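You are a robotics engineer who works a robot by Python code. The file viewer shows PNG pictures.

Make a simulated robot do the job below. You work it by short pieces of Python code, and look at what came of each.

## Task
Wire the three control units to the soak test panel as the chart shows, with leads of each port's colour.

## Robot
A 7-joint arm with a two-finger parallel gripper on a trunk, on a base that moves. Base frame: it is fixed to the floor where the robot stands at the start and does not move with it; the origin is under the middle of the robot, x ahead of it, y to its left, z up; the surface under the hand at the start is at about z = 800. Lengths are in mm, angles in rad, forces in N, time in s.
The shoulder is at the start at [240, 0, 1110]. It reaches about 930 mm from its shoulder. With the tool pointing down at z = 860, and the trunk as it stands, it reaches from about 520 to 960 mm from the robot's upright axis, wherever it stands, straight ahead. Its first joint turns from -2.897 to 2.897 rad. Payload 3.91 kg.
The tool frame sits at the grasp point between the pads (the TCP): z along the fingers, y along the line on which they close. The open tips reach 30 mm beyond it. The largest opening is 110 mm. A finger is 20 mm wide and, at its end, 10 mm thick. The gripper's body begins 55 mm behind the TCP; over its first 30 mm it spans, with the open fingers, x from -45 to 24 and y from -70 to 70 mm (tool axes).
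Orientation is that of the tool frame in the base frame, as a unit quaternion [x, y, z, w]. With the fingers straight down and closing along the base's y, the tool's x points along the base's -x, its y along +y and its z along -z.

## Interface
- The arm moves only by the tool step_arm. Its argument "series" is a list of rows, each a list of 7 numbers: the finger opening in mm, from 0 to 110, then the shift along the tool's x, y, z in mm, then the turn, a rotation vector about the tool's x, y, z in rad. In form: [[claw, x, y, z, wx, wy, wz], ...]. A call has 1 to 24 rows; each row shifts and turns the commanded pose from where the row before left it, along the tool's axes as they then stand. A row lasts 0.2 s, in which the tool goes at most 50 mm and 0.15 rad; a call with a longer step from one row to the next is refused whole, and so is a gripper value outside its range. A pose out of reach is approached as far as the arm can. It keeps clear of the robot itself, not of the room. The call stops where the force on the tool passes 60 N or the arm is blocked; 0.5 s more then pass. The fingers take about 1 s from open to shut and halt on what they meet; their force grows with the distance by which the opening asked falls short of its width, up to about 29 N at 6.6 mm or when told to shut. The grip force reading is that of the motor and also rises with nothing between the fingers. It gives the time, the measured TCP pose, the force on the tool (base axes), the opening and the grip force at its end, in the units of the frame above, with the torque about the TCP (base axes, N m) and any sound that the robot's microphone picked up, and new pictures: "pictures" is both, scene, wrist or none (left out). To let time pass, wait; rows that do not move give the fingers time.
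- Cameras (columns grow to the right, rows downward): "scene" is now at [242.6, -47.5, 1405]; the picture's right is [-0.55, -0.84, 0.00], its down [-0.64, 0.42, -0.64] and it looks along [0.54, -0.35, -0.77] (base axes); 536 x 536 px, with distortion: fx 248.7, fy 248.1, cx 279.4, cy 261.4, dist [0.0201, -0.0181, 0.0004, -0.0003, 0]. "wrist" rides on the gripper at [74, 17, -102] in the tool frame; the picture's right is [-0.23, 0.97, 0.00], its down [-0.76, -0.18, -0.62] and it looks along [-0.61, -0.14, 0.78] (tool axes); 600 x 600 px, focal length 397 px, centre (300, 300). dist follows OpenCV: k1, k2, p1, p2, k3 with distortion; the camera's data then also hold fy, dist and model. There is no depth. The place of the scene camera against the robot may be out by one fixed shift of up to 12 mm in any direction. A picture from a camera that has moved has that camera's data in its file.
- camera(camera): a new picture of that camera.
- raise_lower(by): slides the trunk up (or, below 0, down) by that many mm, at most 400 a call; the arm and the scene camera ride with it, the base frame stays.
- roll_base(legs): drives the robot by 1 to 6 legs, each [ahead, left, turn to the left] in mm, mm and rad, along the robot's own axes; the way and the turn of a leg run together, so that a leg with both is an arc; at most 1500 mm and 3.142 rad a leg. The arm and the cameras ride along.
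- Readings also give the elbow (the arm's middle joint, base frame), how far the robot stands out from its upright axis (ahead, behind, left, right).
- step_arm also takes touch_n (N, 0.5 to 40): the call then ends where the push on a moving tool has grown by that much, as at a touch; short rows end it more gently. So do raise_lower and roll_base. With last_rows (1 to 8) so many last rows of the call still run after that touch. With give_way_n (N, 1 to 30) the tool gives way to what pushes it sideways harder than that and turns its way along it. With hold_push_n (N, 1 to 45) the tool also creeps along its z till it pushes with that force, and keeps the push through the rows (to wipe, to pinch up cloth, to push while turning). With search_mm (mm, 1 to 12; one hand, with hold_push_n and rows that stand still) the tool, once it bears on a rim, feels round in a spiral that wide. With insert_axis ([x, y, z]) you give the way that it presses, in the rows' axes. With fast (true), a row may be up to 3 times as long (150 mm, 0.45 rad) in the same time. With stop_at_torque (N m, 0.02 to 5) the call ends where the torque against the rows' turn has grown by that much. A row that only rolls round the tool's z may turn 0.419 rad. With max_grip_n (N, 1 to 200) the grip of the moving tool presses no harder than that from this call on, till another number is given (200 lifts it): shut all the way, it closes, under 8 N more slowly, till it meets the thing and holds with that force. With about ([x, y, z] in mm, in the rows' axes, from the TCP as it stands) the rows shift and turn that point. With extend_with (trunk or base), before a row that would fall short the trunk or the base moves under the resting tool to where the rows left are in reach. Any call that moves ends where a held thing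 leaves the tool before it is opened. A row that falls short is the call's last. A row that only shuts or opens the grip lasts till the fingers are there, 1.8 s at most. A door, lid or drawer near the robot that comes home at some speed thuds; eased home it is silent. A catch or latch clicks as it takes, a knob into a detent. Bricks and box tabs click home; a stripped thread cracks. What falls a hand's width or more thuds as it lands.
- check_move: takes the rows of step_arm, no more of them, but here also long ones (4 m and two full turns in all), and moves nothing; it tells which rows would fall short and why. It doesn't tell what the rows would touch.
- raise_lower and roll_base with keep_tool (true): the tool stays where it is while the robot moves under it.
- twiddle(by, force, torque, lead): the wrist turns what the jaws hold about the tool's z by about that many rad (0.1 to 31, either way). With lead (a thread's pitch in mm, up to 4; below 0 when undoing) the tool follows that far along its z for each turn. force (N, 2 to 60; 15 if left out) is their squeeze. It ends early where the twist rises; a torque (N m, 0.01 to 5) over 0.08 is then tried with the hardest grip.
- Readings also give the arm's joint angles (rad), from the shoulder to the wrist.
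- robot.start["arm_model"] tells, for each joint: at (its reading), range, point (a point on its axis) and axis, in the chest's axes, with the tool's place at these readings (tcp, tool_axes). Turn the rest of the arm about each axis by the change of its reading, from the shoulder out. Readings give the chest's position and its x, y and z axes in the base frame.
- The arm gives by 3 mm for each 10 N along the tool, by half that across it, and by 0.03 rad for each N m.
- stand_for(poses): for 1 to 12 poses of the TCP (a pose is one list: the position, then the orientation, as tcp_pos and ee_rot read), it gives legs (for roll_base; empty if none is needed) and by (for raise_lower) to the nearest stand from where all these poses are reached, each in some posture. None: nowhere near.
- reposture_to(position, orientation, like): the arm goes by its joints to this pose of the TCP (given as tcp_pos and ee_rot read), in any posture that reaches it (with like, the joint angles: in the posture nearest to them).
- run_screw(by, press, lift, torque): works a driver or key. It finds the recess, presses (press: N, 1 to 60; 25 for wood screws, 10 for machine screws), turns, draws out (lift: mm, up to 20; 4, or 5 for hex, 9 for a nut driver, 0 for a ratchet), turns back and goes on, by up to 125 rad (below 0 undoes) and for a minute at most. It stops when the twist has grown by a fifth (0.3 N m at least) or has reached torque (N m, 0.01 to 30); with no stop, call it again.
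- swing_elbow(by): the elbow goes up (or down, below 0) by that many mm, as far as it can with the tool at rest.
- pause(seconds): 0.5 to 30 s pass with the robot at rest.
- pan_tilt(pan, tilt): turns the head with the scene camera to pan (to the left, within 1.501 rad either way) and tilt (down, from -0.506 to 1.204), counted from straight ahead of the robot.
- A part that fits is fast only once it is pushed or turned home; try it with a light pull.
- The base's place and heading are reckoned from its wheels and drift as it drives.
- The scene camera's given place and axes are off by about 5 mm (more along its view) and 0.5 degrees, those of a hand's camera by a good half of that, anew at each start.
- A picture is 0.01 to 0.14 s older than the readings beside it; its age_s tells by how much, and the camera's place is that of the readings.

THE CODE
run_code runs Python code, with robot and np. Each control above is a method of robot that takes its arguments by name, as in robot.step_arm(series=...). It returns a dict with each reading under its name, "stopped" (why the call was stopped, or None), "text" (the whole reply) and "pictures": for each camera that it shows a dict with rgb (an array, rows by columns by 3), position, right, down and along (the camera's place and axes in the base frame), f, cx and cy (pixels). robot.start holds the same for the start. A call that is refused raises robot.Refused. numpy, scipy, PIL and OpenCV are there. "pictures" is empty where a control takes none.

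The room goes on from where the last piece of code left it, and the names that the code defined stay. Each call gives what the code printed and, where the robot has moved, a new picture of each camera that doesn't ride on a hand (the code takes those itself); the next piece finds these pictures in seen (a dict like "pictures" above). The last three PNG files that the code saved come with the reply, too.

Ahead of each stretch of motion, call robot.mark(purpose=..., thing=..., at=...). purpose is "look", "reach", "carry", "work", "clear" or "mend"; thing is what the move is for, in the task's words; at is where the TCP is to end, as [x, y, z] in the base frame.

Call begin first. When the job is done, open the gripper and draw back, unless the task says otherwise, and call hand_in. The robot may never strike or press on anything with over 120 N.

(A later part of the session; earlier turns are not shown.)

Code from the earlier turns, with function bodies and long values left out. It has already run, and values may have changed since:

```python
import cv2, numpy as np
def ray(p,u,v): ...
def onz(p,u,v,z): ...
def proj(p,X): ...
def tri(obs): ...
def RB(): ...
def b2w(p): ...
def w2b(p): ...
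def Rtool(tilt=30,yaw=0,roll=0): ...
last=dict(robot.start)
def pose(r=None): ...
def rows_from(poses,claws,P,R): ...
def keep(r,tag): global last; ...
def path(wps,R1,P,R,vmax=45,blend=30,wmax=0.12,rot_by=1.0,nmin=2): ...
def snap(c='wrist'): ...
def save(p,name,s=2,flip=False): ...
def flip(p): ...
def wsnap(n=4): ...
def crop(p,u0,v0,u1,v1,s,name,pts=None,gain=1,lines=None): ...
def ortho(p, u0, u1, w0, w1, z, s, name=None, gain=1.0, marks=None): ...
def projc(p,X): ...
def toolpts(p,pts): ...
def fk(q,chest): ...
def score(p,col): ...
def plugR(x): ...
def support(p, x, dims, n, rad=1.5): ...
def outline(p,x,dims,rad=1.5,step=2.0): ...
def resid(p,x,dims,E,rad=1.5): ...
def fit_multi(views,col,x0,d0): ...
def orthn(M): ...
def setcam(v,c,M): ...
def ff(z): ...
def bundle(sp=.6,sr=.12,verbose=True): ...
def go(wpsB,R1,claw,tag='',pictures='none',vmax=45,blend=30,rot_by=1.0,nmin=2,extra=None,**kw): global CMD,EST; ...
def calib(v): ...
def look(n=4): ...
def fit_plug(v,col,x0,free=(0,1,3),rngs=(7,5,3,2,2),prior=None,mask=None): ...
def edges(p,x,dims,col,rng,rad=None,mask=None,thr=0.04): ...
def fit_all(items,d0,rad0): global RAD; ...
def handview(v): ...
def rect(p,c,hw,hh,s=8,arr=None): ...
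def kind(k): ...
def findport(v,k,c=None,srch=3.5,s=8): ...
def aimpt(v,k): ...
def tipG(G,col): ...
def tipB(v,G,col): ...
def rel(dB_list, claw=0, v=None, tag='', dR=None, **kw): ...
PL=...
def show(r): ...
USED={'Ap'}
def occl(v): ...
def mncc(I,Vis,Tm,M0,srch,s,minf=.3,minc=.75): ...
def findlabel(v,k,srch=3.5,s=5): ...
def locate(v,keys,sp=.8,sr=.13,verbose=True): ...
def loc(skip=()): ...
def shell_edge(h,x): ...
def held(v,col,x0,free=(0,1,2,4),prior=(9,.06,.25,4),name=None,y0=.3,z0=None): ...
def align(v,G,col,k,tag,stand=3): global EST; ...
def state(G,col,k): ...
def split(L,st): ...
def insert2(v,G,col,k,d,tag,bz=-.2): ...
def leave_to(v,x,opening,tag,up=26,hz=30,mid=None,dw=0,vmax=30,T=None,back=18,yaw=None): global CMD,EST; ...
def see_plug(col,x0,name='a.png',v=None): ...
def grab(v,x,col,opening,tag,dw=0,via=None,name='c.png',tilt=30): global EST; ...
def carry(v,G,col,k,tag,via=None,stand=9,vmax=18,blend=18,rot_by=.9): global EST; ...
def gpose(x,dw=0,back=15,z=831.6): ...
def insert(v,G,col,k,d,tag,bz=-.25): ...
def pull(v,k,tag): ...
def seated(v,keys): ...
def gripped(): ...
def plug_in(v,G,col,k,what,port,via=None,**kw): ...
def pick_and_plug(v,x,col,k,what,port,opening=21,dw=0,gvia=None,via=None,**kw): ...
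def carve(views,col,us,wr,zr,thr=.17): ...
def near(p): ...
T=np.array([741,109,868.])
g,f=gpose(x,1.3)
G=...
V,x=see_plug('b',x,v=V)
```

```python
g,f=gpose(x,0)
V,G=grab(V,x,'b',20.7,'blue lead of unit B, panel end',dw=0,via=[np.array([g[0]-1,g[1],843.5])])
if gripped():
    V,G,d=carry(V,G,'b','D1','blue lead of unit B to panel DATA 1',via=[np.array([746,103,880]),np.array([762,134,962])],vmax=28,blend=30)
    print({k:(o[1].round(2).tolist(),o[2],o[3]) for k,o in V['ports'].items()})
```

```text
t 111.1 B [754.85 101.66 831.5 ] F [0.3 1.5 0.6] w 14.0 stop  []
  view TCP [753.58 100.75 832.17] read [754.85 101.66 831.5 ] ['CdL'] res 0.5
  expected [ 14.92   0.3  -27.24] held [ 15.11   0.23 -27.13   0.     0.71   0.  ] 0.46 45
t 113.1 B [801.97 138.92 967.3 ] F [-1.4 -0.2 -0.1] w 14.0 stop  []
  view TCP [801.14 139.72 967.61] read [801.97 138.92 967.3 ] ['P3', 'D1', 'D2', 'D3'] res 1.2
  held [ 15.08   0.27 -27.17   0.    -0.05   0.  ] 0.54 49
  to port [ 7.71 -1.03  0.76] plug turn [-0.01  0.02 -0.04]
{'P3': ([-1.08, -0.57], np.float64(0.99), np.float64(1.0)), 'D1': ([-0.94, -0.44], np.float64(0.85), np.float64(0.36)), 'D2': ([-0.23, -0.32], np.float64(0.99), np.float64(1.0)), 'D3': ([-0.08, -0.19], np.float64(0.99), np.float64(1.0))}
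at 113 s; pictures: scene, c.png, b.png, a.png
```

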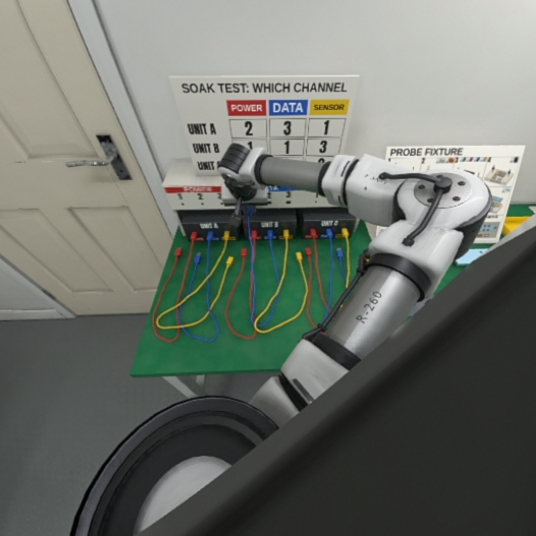

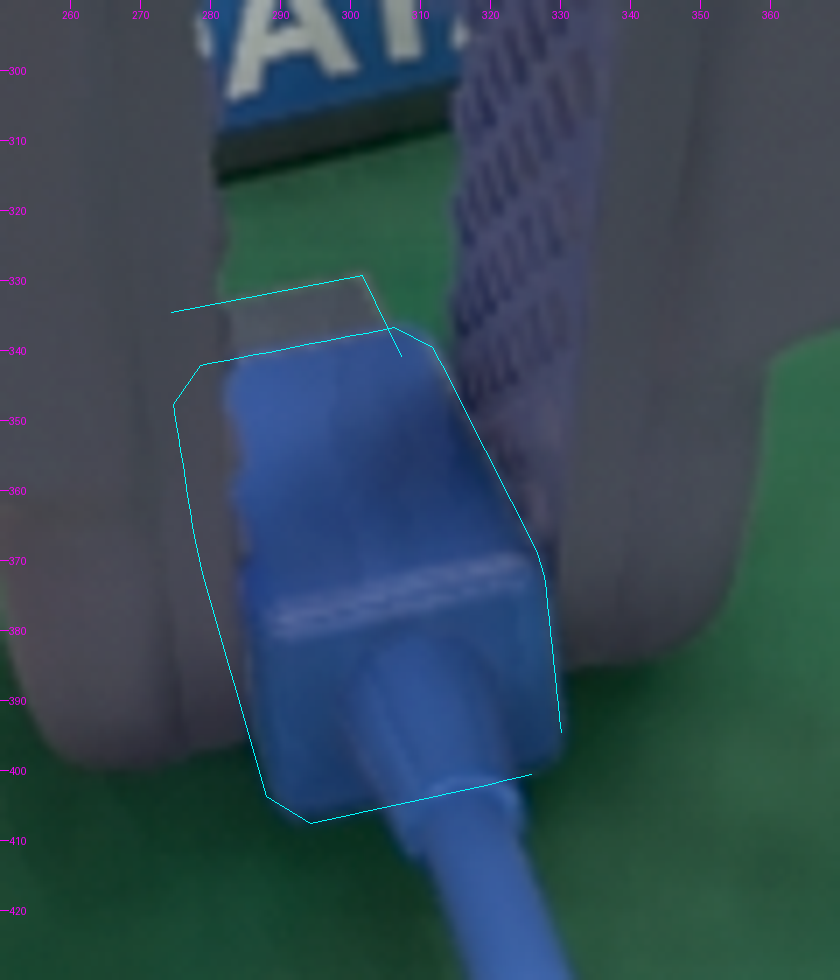

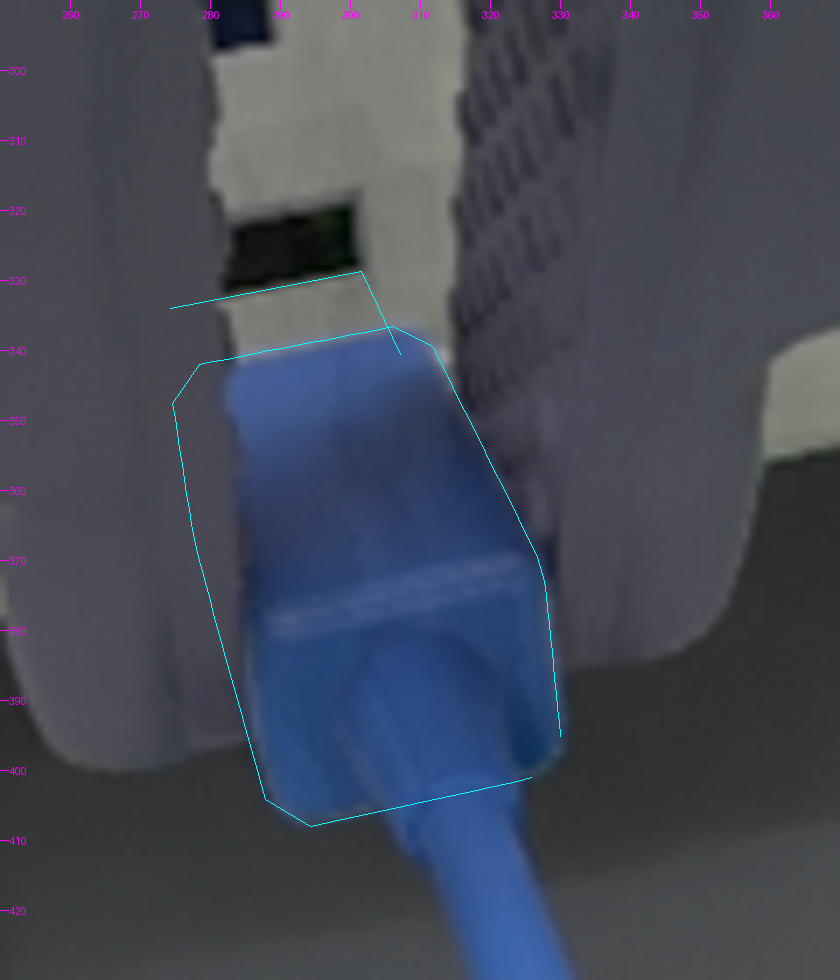

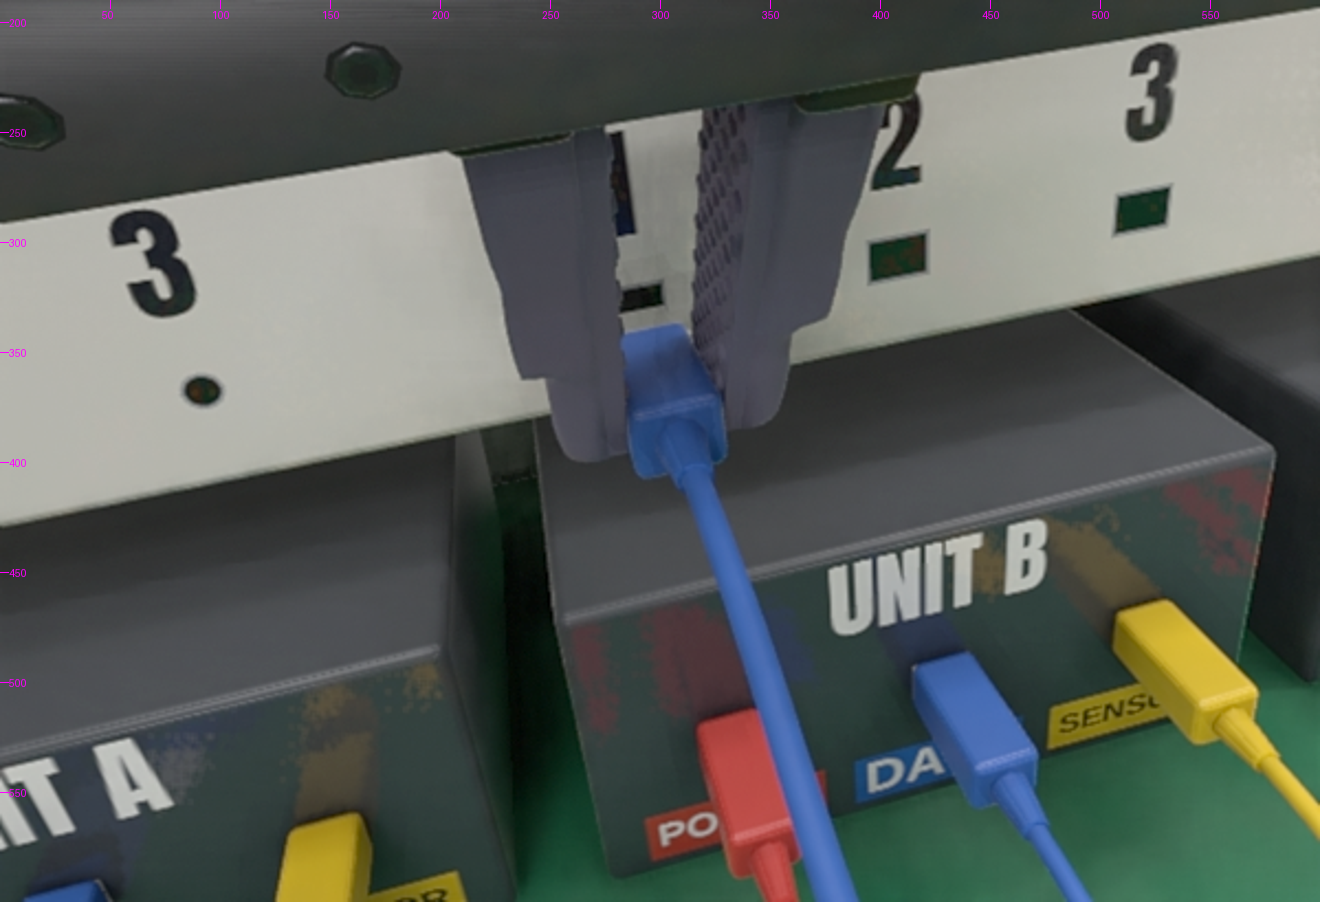

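```python
_fp=findport
def findport(v,k,**kw):
    o=_fp(v,k,**kw)
    if o is not None and kind(k)=='b' and o[3]<.6: return None
    return o
V=loc();d=aimpt(V,'D1')-tipB(V,G,'b');print(d)
V,t,ok=insert(V,G,'b','D1',d,'push blue lead of unit B into panel DATA 1');print(ok)
```

```text
view TCP [801.12 139.62 967.62] read [801.97 138.92 967.3 ] ['P3', 'D2', 'D3'] res 0.6
[ 7.73 -0.69  0.77]
t 115.4 B [821.79 138.99 968.  ] F [-11.6   1.3  -1.7] w 14.0 stop  ['heard: snap']
  view TCP [821.98 138.84 968.24] read [821.79 138.99 968.  ] ['P3', 'D2', 'D3'] res 0.4
  held [ 15.12   0.27 -27.12   0.     0.78   0.  ] 0.29 44 tip-port [12.77 -0.   -0.68] gap -1.4
True
at 115 s; pictures: scene, b.png
```

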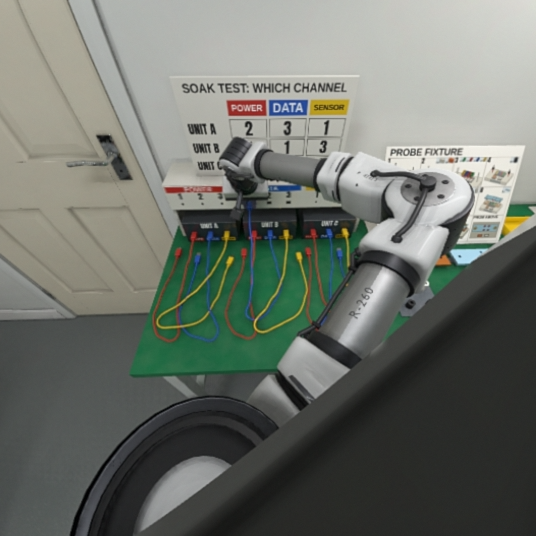

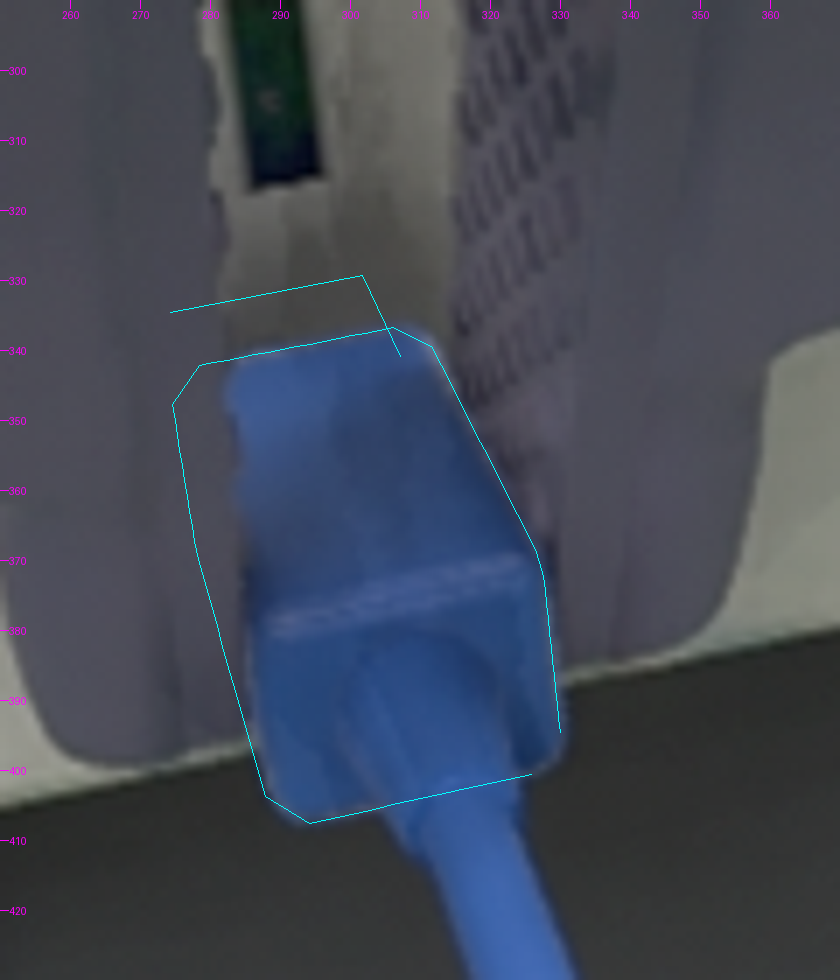

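```python
V,ok=pull(V,'D1','light pull on blue plug in panel DATA 1')
if ok:
    leave_to(V,PL['bC2'],20.5,'blue lead of unit C, panel end',up=30,back=24,mid=[np.array([780,80,998]),np.array([725,-125,915])],T=np.array([724,-134,870.]),vmax=45)
    V,x=see_plug('b',PL['bC2']);seated(V,USED)
    ortho(snap('scene'),400,900,-280,430,803,1.6,'b.png')
print(last['joint angles'],w2b(last['elbow']))
```

```text
t 116.2 B [821.34 139.54 968.2 ] F [ 4.4  2.3 -1.4] w 14.0 stop  []
  view TCP [821.49 138.82 967.61] read [821.34 139.54 968.2 ] ['P3', 'D2', 'D3'] res 0.6
  pull 4.4 N, moved -0.5
t 120.0 B [ 723.42 -134.27  872.9 ] F [ 0.5  0.1 -0.7] w 21.0 stop  []
  view TCP [ 723.16 -133.91  871.89] read [ 723.42 -134.27  872.9 ] ['CsL'] res 0.3
  plug [ 753.03 -140.37  805.     -5.59    0.      0.  ] 0.12 68
  seated (shift u,w) {'Cp': ([0.5, 0.8], 0.21, 49), 'Cs': ([2.4, 0.1], 0.15, 25)}
[1.976, 1.703, -1.819, 1.859, -1.841, 0.862, -2.48] [ 288.5  -226.36 1143.3 ]
at 120 s; pictures: scene, a.png, b.png
```

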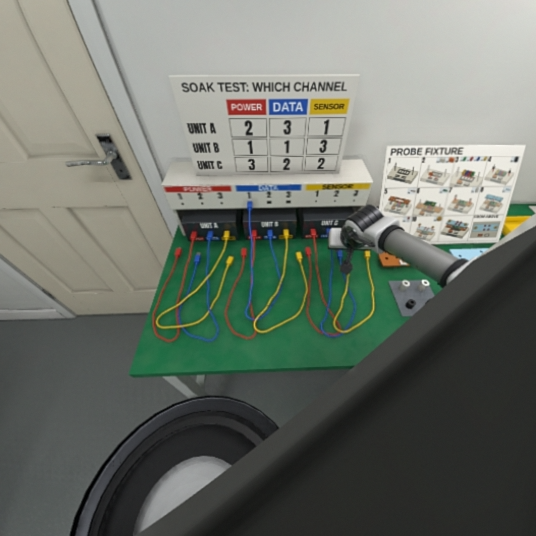

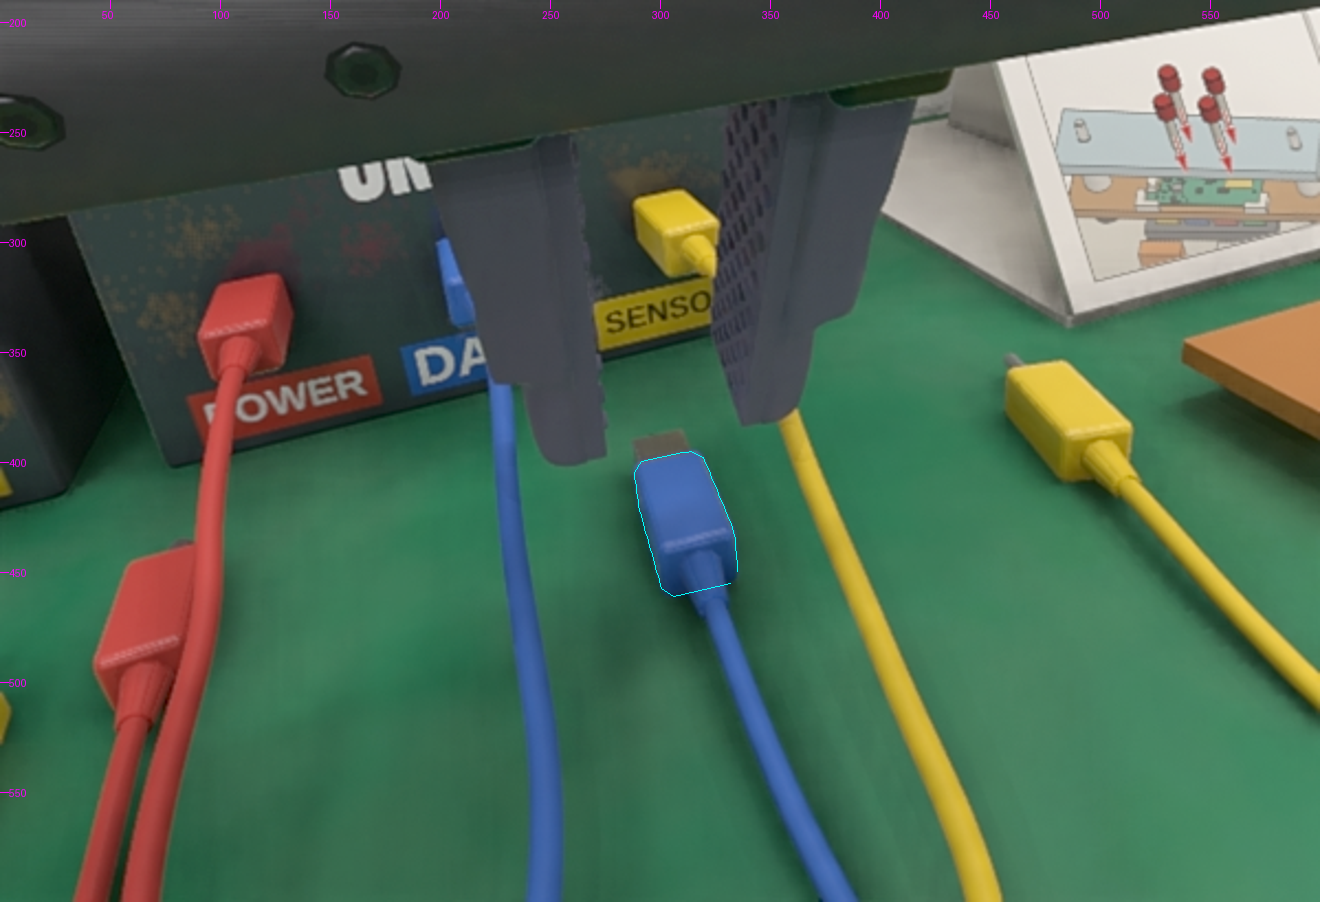

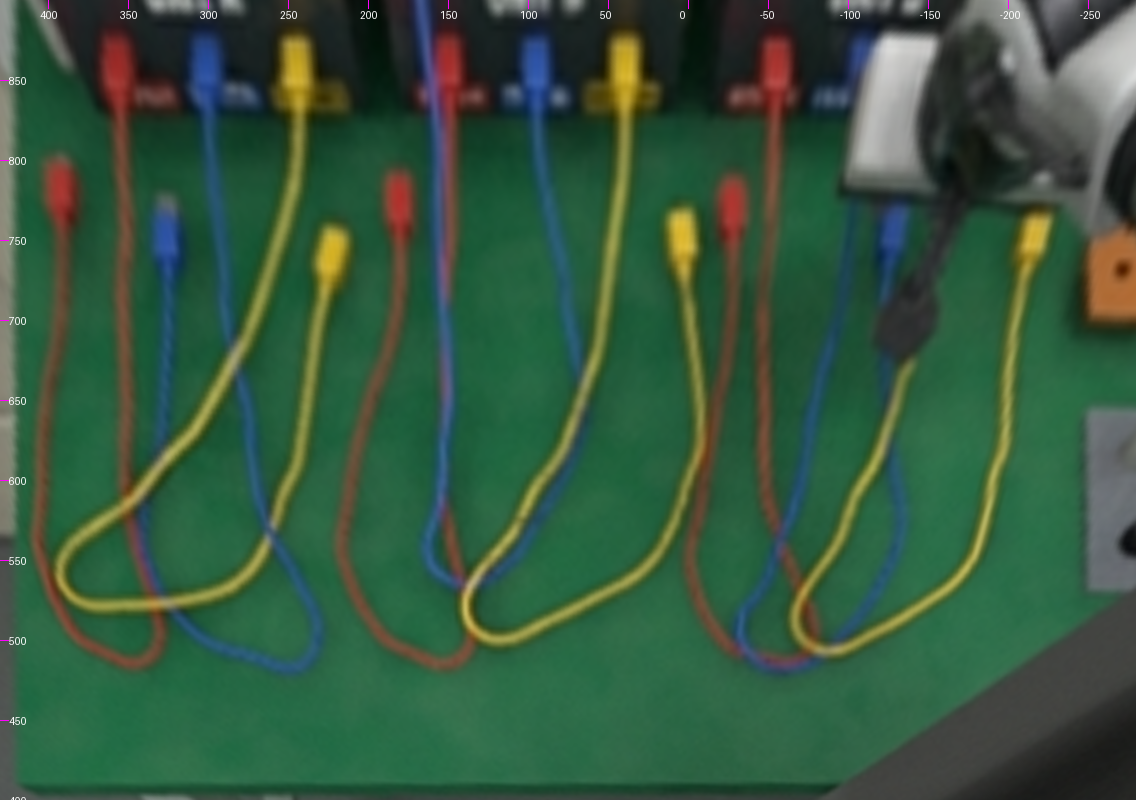

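```python
def cab(v,uvs):
    out=[]
    for uv in uvs:
        o,d=ray(v,*uv);o=w2b(o);d=w2b(d);ts=np.arange(60,330,.5);X=o+ts[:,None]*d
        zz=np.interp(X[:,0],[640,680,700,730,750,770,789,830],[802,808,814,825,831,837,841,841]);out.append(X[np.argmin(abs(X[:,2]-zz))].round())
    return np.array(out)
def A(x,y): return (x/2.2,190+y/2.2)
print(cab(V,[A(790,420),A(830,520),A(880,640),A(960,820)]))
print(cab(V,[A(499,390),A(510,520),A(530,640),A(545,820)]))
print(gpose(x))
```

```text
[[ 743. -161.  829.]
 [ 723. -158.  822.]
 [ 703. -156.  815.]
 [ 679. -154.  808.]]
[[ 768. -110.  836.]
 [ 739. -107.  828.]
 [ 719. -106.  821.]
 [ 696. -103.  813.]]
(array([ 738.1 , -138.91,  831.6 ]), array([ 1. , -0.1,  0. ]))
at 120 s; pictures: none, as the robot has not moved
```

```python
g,f=gpose(x)
V,G,d,ok=pick_and_plug(V,x,'b','D2','blue lead of unit C,','panel DATA 2',opening=21,gvia=[np.array([734,-135,853]),np.array([g[0]-1,g[1],848])],
   via=[np.array([735,-134,895]),np.array([765,62,962])],vmax=32,blend=35);print(ok)
ortho(snap('scene'),400,900,-280,430,803,1.6,'d.png')
```

```text
t 123.0 B [ 737.76 -138.45  830.8 ] F [-0.8  0.8  0. ] w 14.0 stop  []
  view TCP [ 737.34 -138.32  830.73] read [ 737.76 -138.45  830.8 ] [] res 0.0
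  expected [ 15.92   0.3  -25.67] held [ 14.57   0.3  -25.78   0.     0.14   0.  ] 0.39 40
t 126.0 B [801.84  79.24 968.3 ] F [-0.8 -0.  -0.5] w 14.0 stop  []
  view TCP [801.39  79.47 967.4 ] read [801.84  79.24 968.3 ] ['D3', 'S1'] res 0.1
  held [ 14.97   0.29 -26.05   0.    -0.25   0.  ] 0.64 44
  to port [ 7.61  1.41 -0.14] plug turn [ 0.18 -0.08 -0.07]
t 128.2 B [821.91  81.8  968.2 ] F [-13.4  -1.4  -1.5] w 14.0 stop  ['heard: snap']
  view TCP [821.81  81.18 967.25] read [821.91  81.8  968.2 ] ['D3', 'CpL'] res 0.3
  held [ 14.93   0.29 -26.06   0.    -0.02   0.  ] 0.25 35 tip-port [12.47  0.14 -0.52] gap -1.1
True
at 128 s; pictures: scene, a.png, b.png, d.png
```

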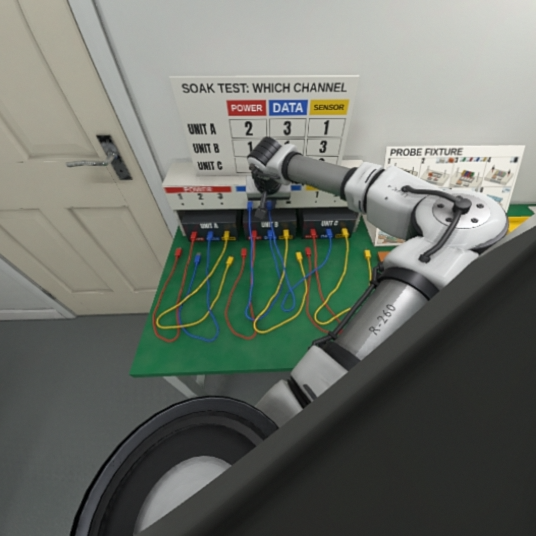

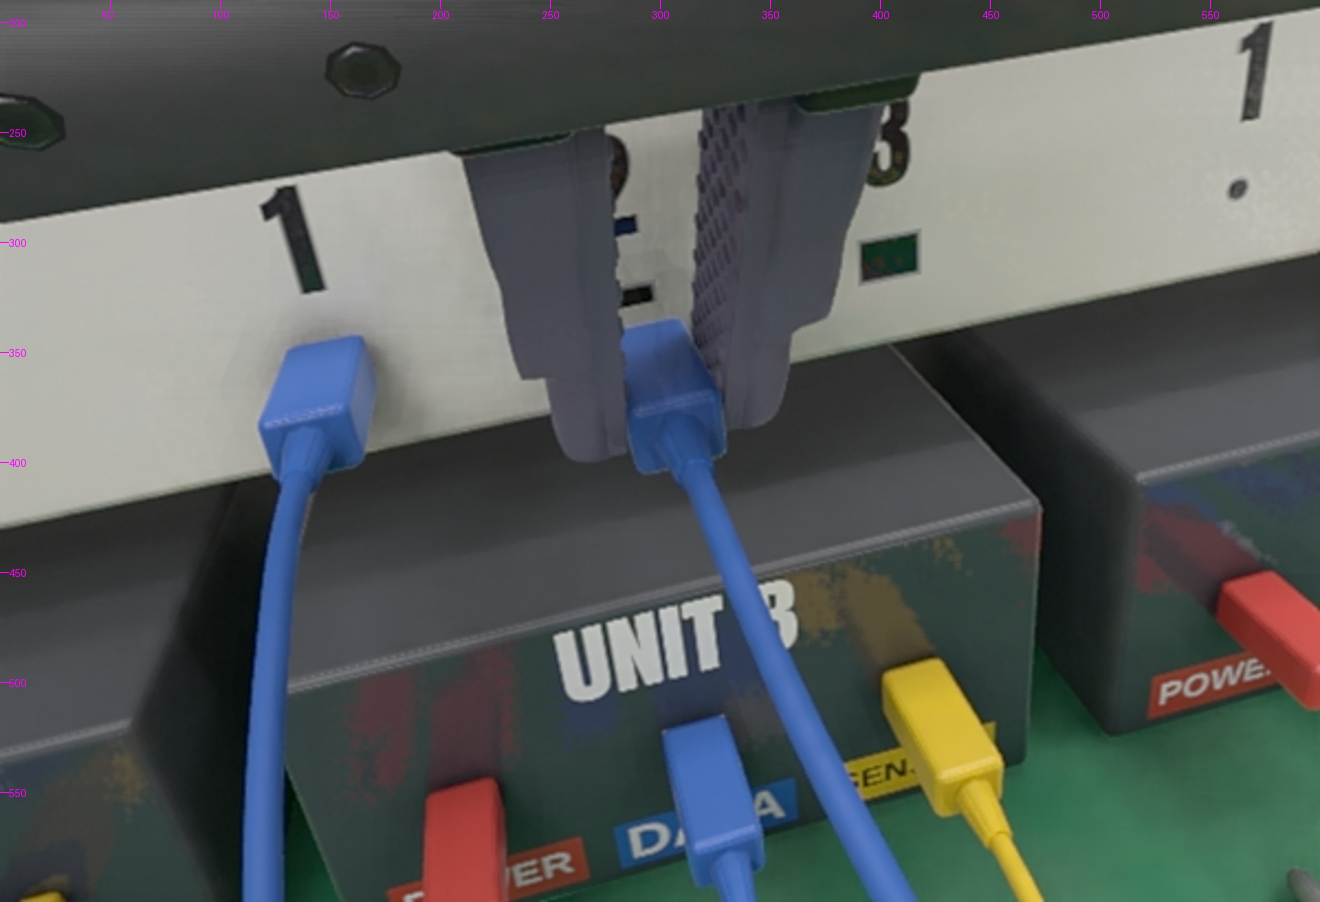

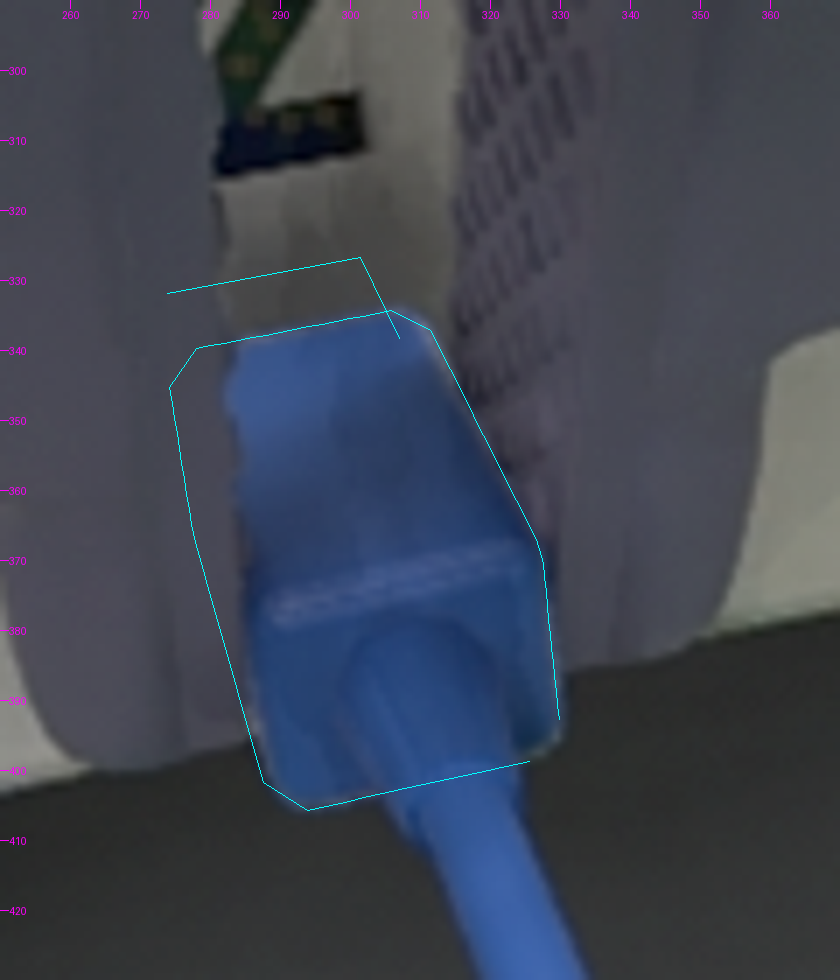

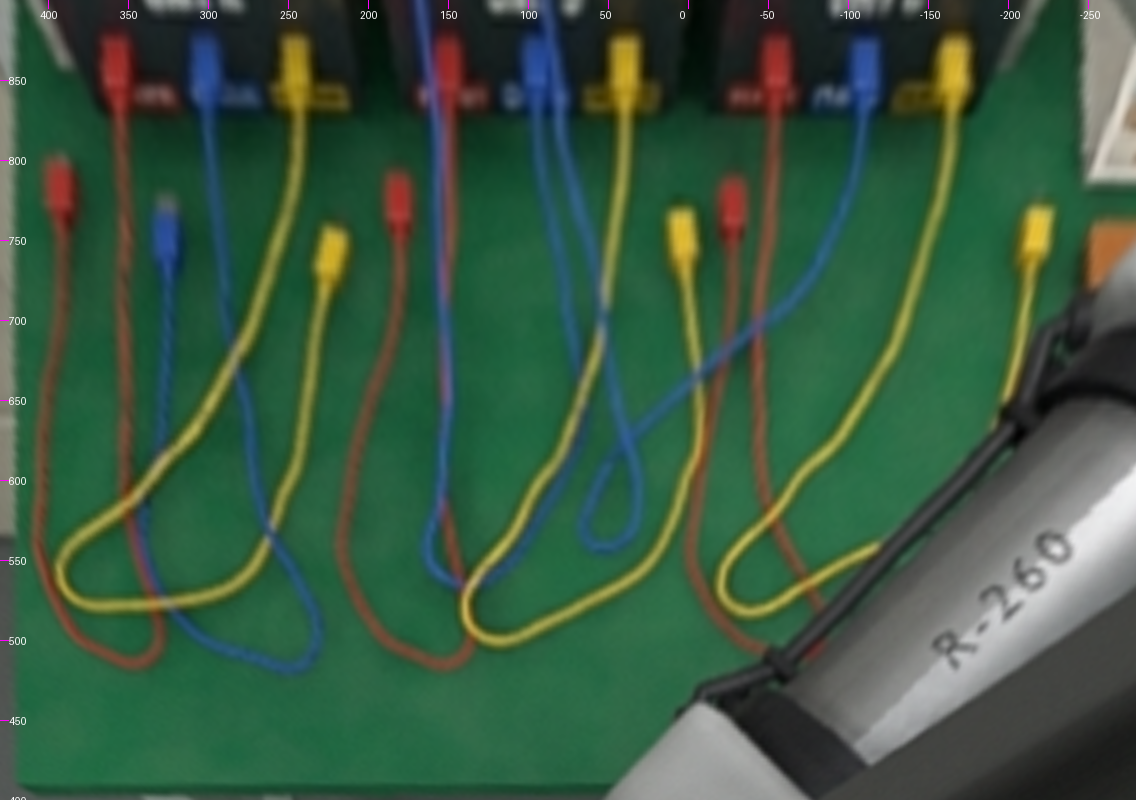

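```python
vq=near([723,-134,872]);print(w2b(onz(vq,*A(1183,345),812)),w2b(onz(vq,*A(1183,362),805)),w2b(onz(vq,*A(1315,435),805)),w2b(onz(vq,*A(1183,362),799)))
V,ok=pull(V,'D2','light pull on blue plug in panel DATA 2')
if ok:
    leave_to(V,PL['yC2'],21,'yellow lead of unit C, panel end',up=30,back=24,mid=[np.array([780,20,998]),np.array([722,-210,905])],vmax=45)
    V,x=see_plug('y',PL['yC2']);seated(V,USED)
print(last['joint angles'],w2b(last['elbow']))
```

```text
[ 753.87 -265.8   812.  ] [ 756.47 -269.52  805.  ] [ 723.37 -269.56  805.  ] [ 763.6 -277.7  799. ]
t 129.1 B [821.55  81.81 966.4 ] F [ 4.6  0.  -0.5] w 14.0 stop  []
  view TCP [821.03  81.26 966.6 ] read [821.55  81.81 966.4 ] ['D3', 'CpL'] res 1.1
  pull 4.6 N, moved -0.8
t 133.1 B [ 719.24 -222.23  860.2 ] F [0.6 0.2 0. ] w 20.8 stop  []
  view TCP [ 720.11 -222.98  860.88] read [ 719.24 -222.23  860.2 ] ['CdL'] res 0.4
  plug [ 749.77 -230.07  805.     -6.34    0.      0.  ] 0.12 71
  seated (shift u,w) {'Cs': ([0.3, -0.0], 0.22, 48)}
[2.028, 1.656, -1.824, 1.689, -1.777, 0.838, -2.613] [ 271.85 -231.29 1129.3 ]
at 133 s; pictures: scene, a.png
```

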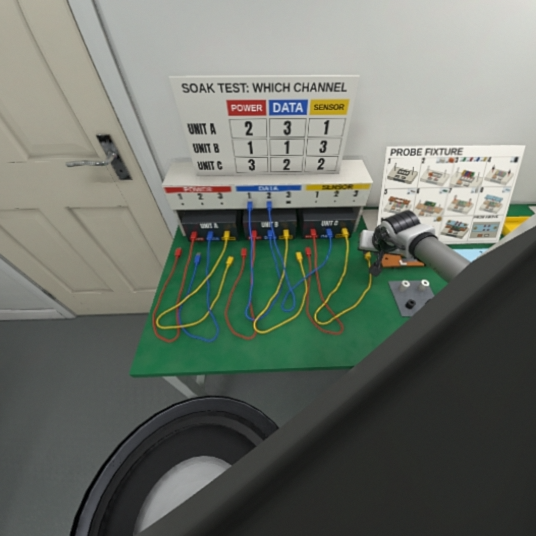

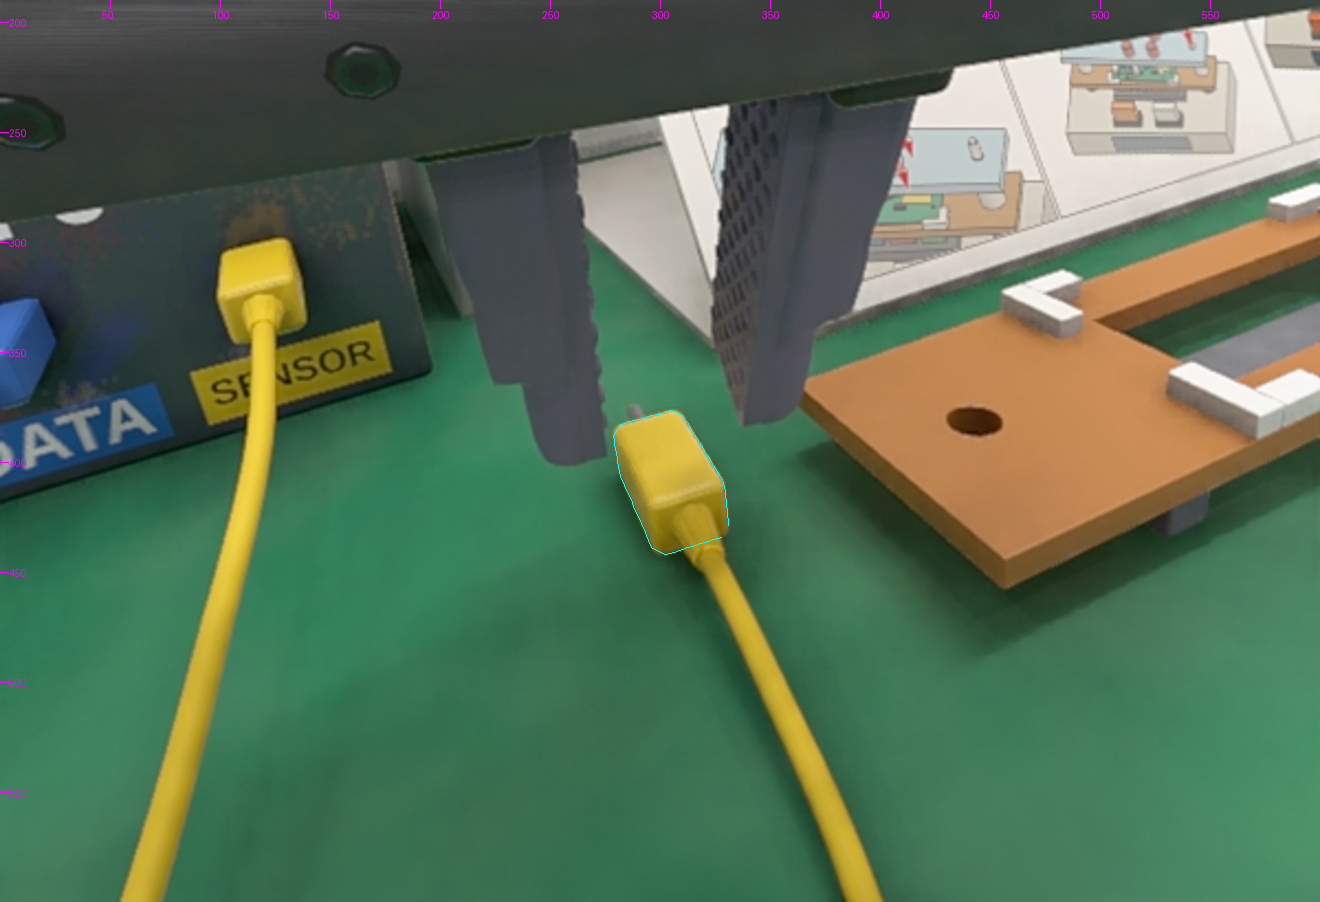

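```python
X,e=tri([(vq,*A(1183,345)),(V,*A(804,380))]);X=w2b(X);print(X,e,w2b(onz(V,*A(1005,562),X[2])))
P,R=pose();g,f=gpose(x)
print(robot.check_move(series=rows_from([(b2w(g),Rtool(30,x[3])),(b2w([735,-222,895]),Rtool(30,-4)),(b2w([765,-135,960]),Rtool()),(b2w([822,-119,967]),Rtool())],[20]*4,P,R))['text'])
if X[1]<-258.5:
    V,G,d,ok=pick_and_plug(V,x,'y','S2','yellow lead of unit C,','panel SENSOR 2',opening=21,via=[np.array([733,-222,895]),np.array([764,-132,962])],vmax=30,blend=35);print(ok)
    ortho(snap('scene'),400,900,-280,430,803,1.6,'d.png')
```

```text
[ 752.32 -263.78  813.94] [0.54, 0.54] [ 693.03 -261.76  813.94]
every row is in reach
t 135.4 B [ 735.19 -227.54  832.7 ] F [-0.2  0.8  1.3] w 13.8 stop  []
  view TCP [ 734.64 -227.36  832.48] read [ 735.19 -227.54  832.7 ] [] res 0.0
  expected [ 15.38   0.3  -27.45] held [ 15.13   0.13 -27.12   0.    -0.87   0.  ] 0.45 53
t 137.9 B [ 799.85 -119.    966.4 ] F [-0.2 -0.4 -0.3] w 13.8 stop  []
  view TCP [ 799.87 -118.82  966.6 ] read [ 799.85 -119.    966.4 ] ['S1', 'S2', 'S3'] res 0.4
  held [ 14.83   0.14 -26.98   0.     0.48   0.  ] 0.24 55
  to port [ 7.19 -0.22  1.91] plug turn [-0.06  0.65 -0.17]
CHECK
False
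at 138 s; pictures: scene, b.png, a.png, d.png
```

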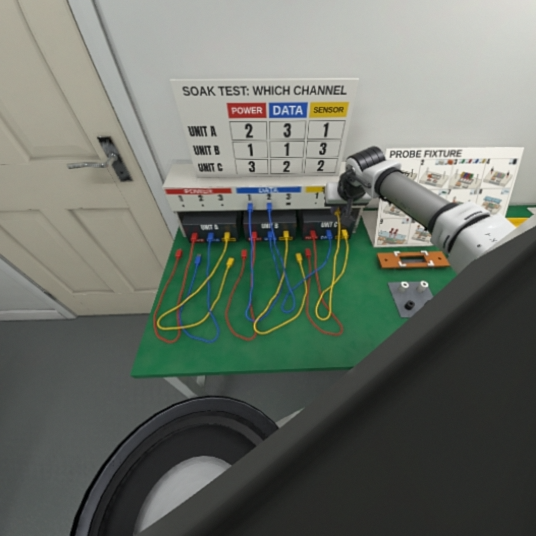

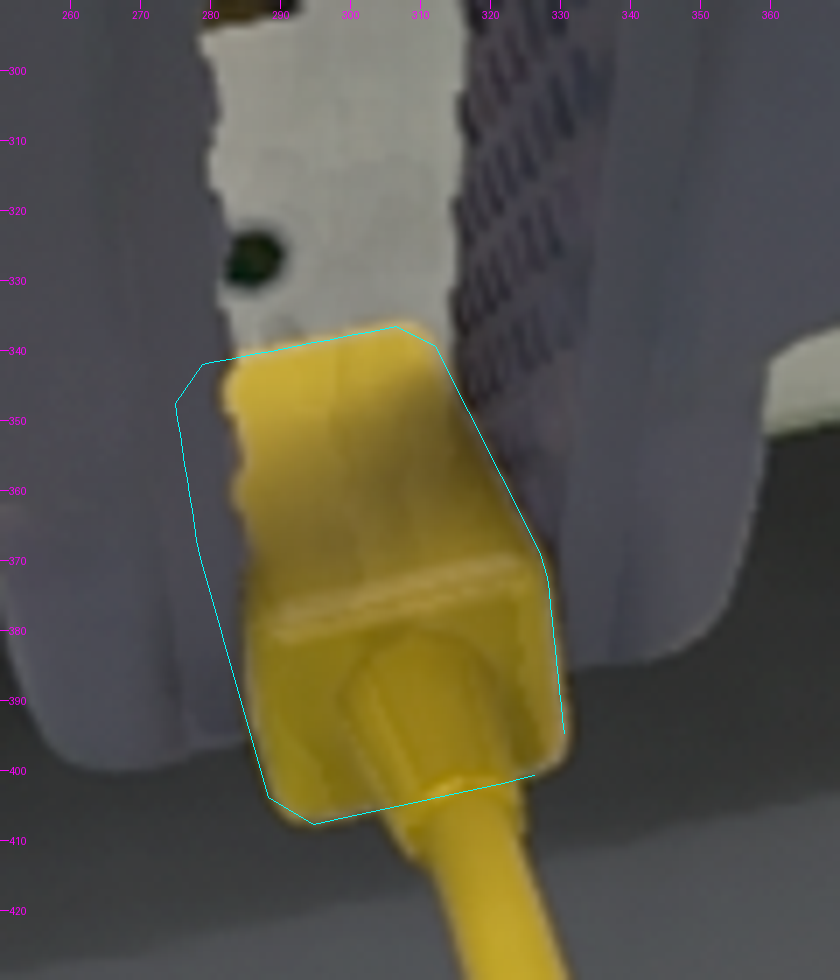

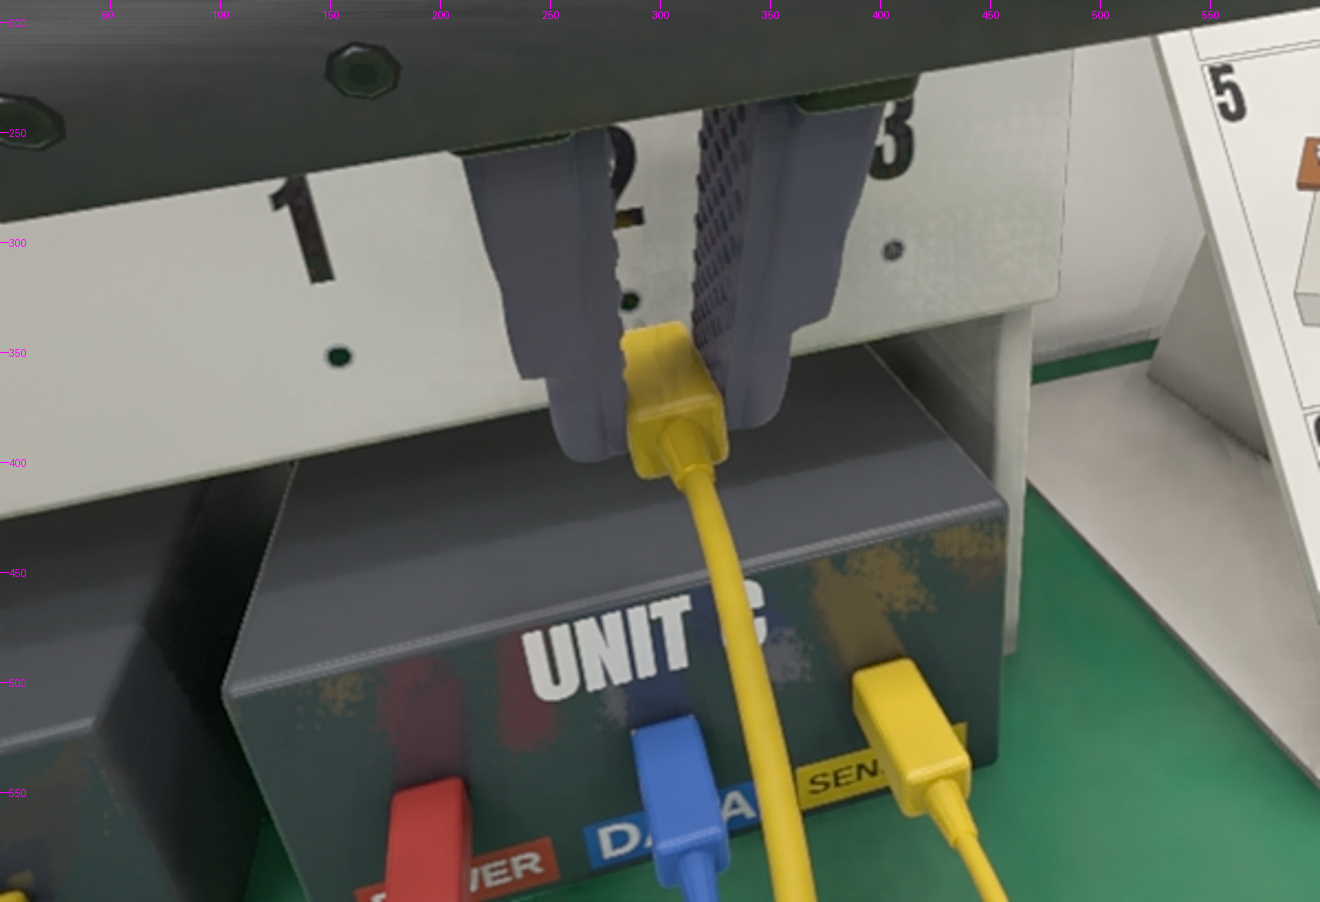

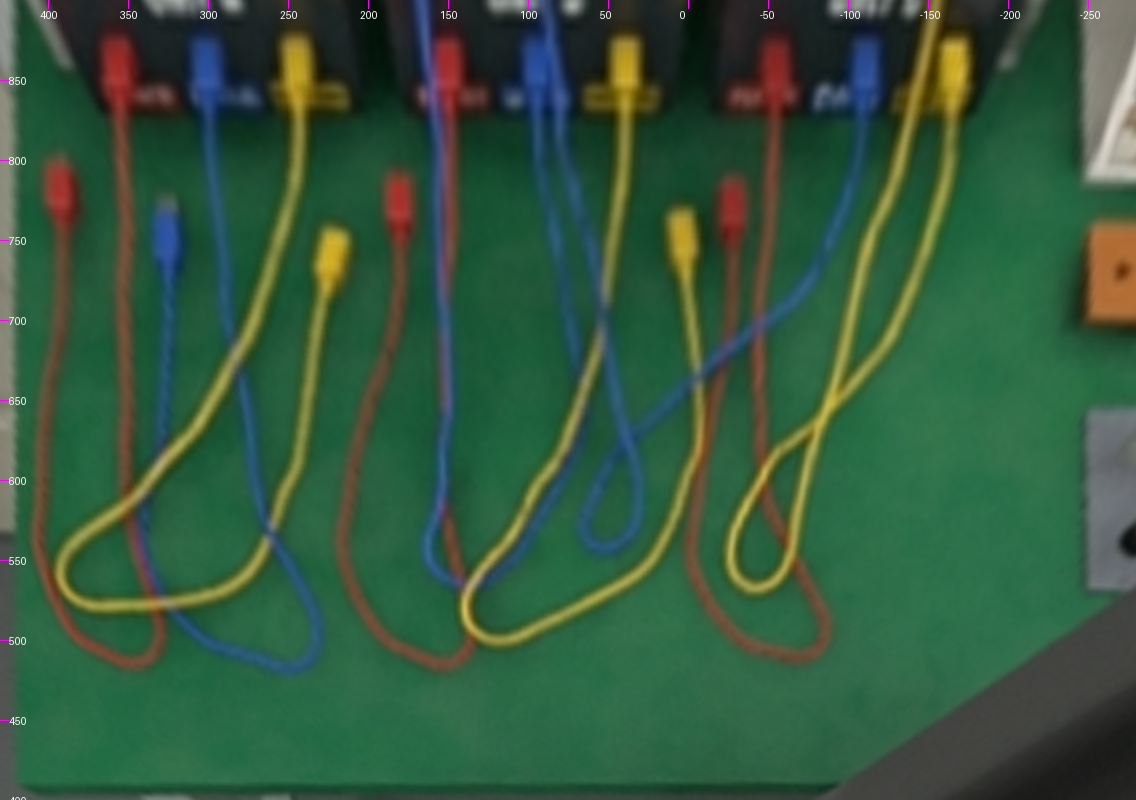

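```python
G=np.array([15.05,.14,-27.08,0,-.55,0]);d=aimpt(V,'S2')-tipB(V,G,'y');print(d)
V,t,ok=insert(V,G,'y','S2',d,'push yellow lead of unit C into panel SENSOR 2');print(ok)
```

```text
[ 6.96 -0.22  1.51]
t 140.3 B [ 822.32 -118.27  968.4 ] F [-10.6   0.6  -0.9] w 13.8 stop  ['heard: snap']
  view TCP [ 822.32 -118.99  967.7 ] read [ 822.32 -118.27  968.4 ] ['S1', 'S3'] res 0.2
  held [ 14.82   0.14 -26.89   0.    -0.57   0.  ] 0.2 52 tip-port [15.23  0.08 -0.83] gap -1.7
True
at 142 s; pictures: scene, b.png
```

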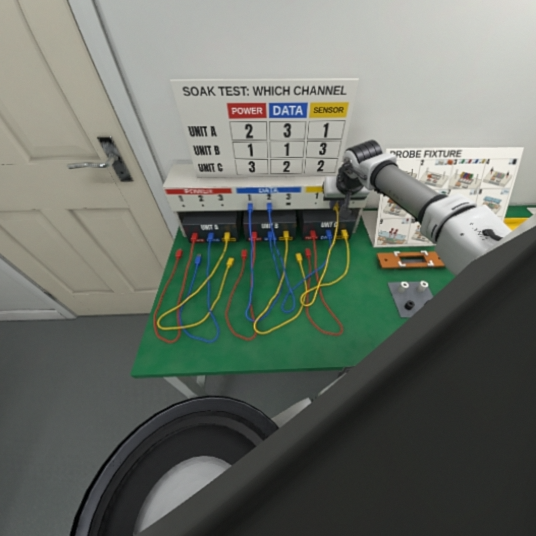

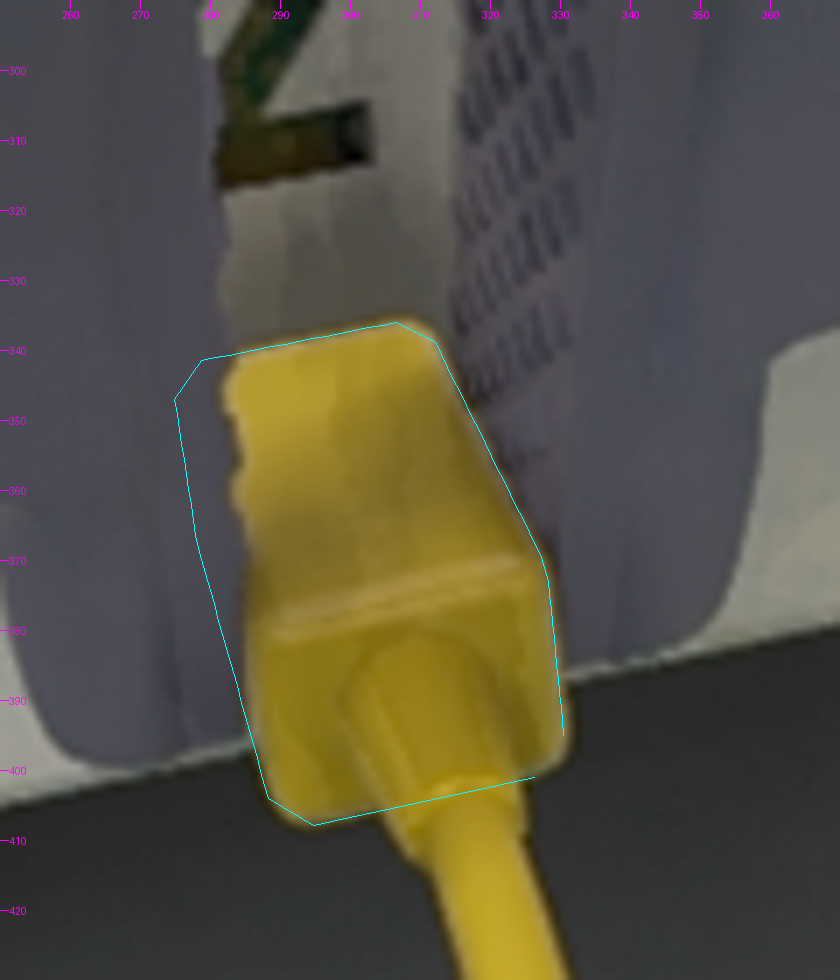

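```python
V,ok=pull(V,'S2','light pull on yellow plug in panel SENSOR 2')
ortho(snap('scene'),400,900,-280,430,803,1.6,'d.png')
if ok:
    x0=np.array(PL['yB2'],float);x0[3]=3
    leave_to(V,x0,21,'yellow lead of unit B, panel end',up=30,back=24,mid=[np.array([775,-60,995]),np.array([722,-12,935])],hz=34,vmax=40)
    V,x=see_plug('y',x0);seated(V,USED)
    _,PL['rC1']=see_plug('r',PL['rC1'],None,V)
print(last['joint angles'],w2b(last['elbow']))
```

```text
t 142.7 B [ 821.96 -118.26  967.9 ] F [ 4.4  1.4 -0.5] w 13.8 stop  []
  view TCP [ 821.93 -119.01  967.18] read [ 821.96 -118.26  967.9 ] ['S1', 'S3'] res 0.2
  pull 4.4 N, moved -0.4
t 146.2 B [717.23  -8.87 865.8 ] F [-0.2  0.3 -0.5] w 20.7 stop  []
  view TCP [716.63 -10.28 865.92] read [717.23  -8.87 865.8 ] ['CdL', 'CsL'] res 0.5
  plug [747.24  -9.29 805.     6.66   0.     0.  ] 0.13 71
  seated (shift u,w) {'Cs': ([1.6, -1.3], 0.11, 35), 'Cd': ([0.7, -0.3], 0.18, 34), 'Bd': ([-0.4, -0.4], 0.23, 49)}
  plug [766.87 -40.92 805.     0.64   0.     0.  ] 0.13 35
[1.847, 1.709, -1.848, 2.035, -1.976, 0.881, -2.279] [ 334.2 -213.8 1153.1]
at 146 s; pictures: scene, d.png, a.png
```

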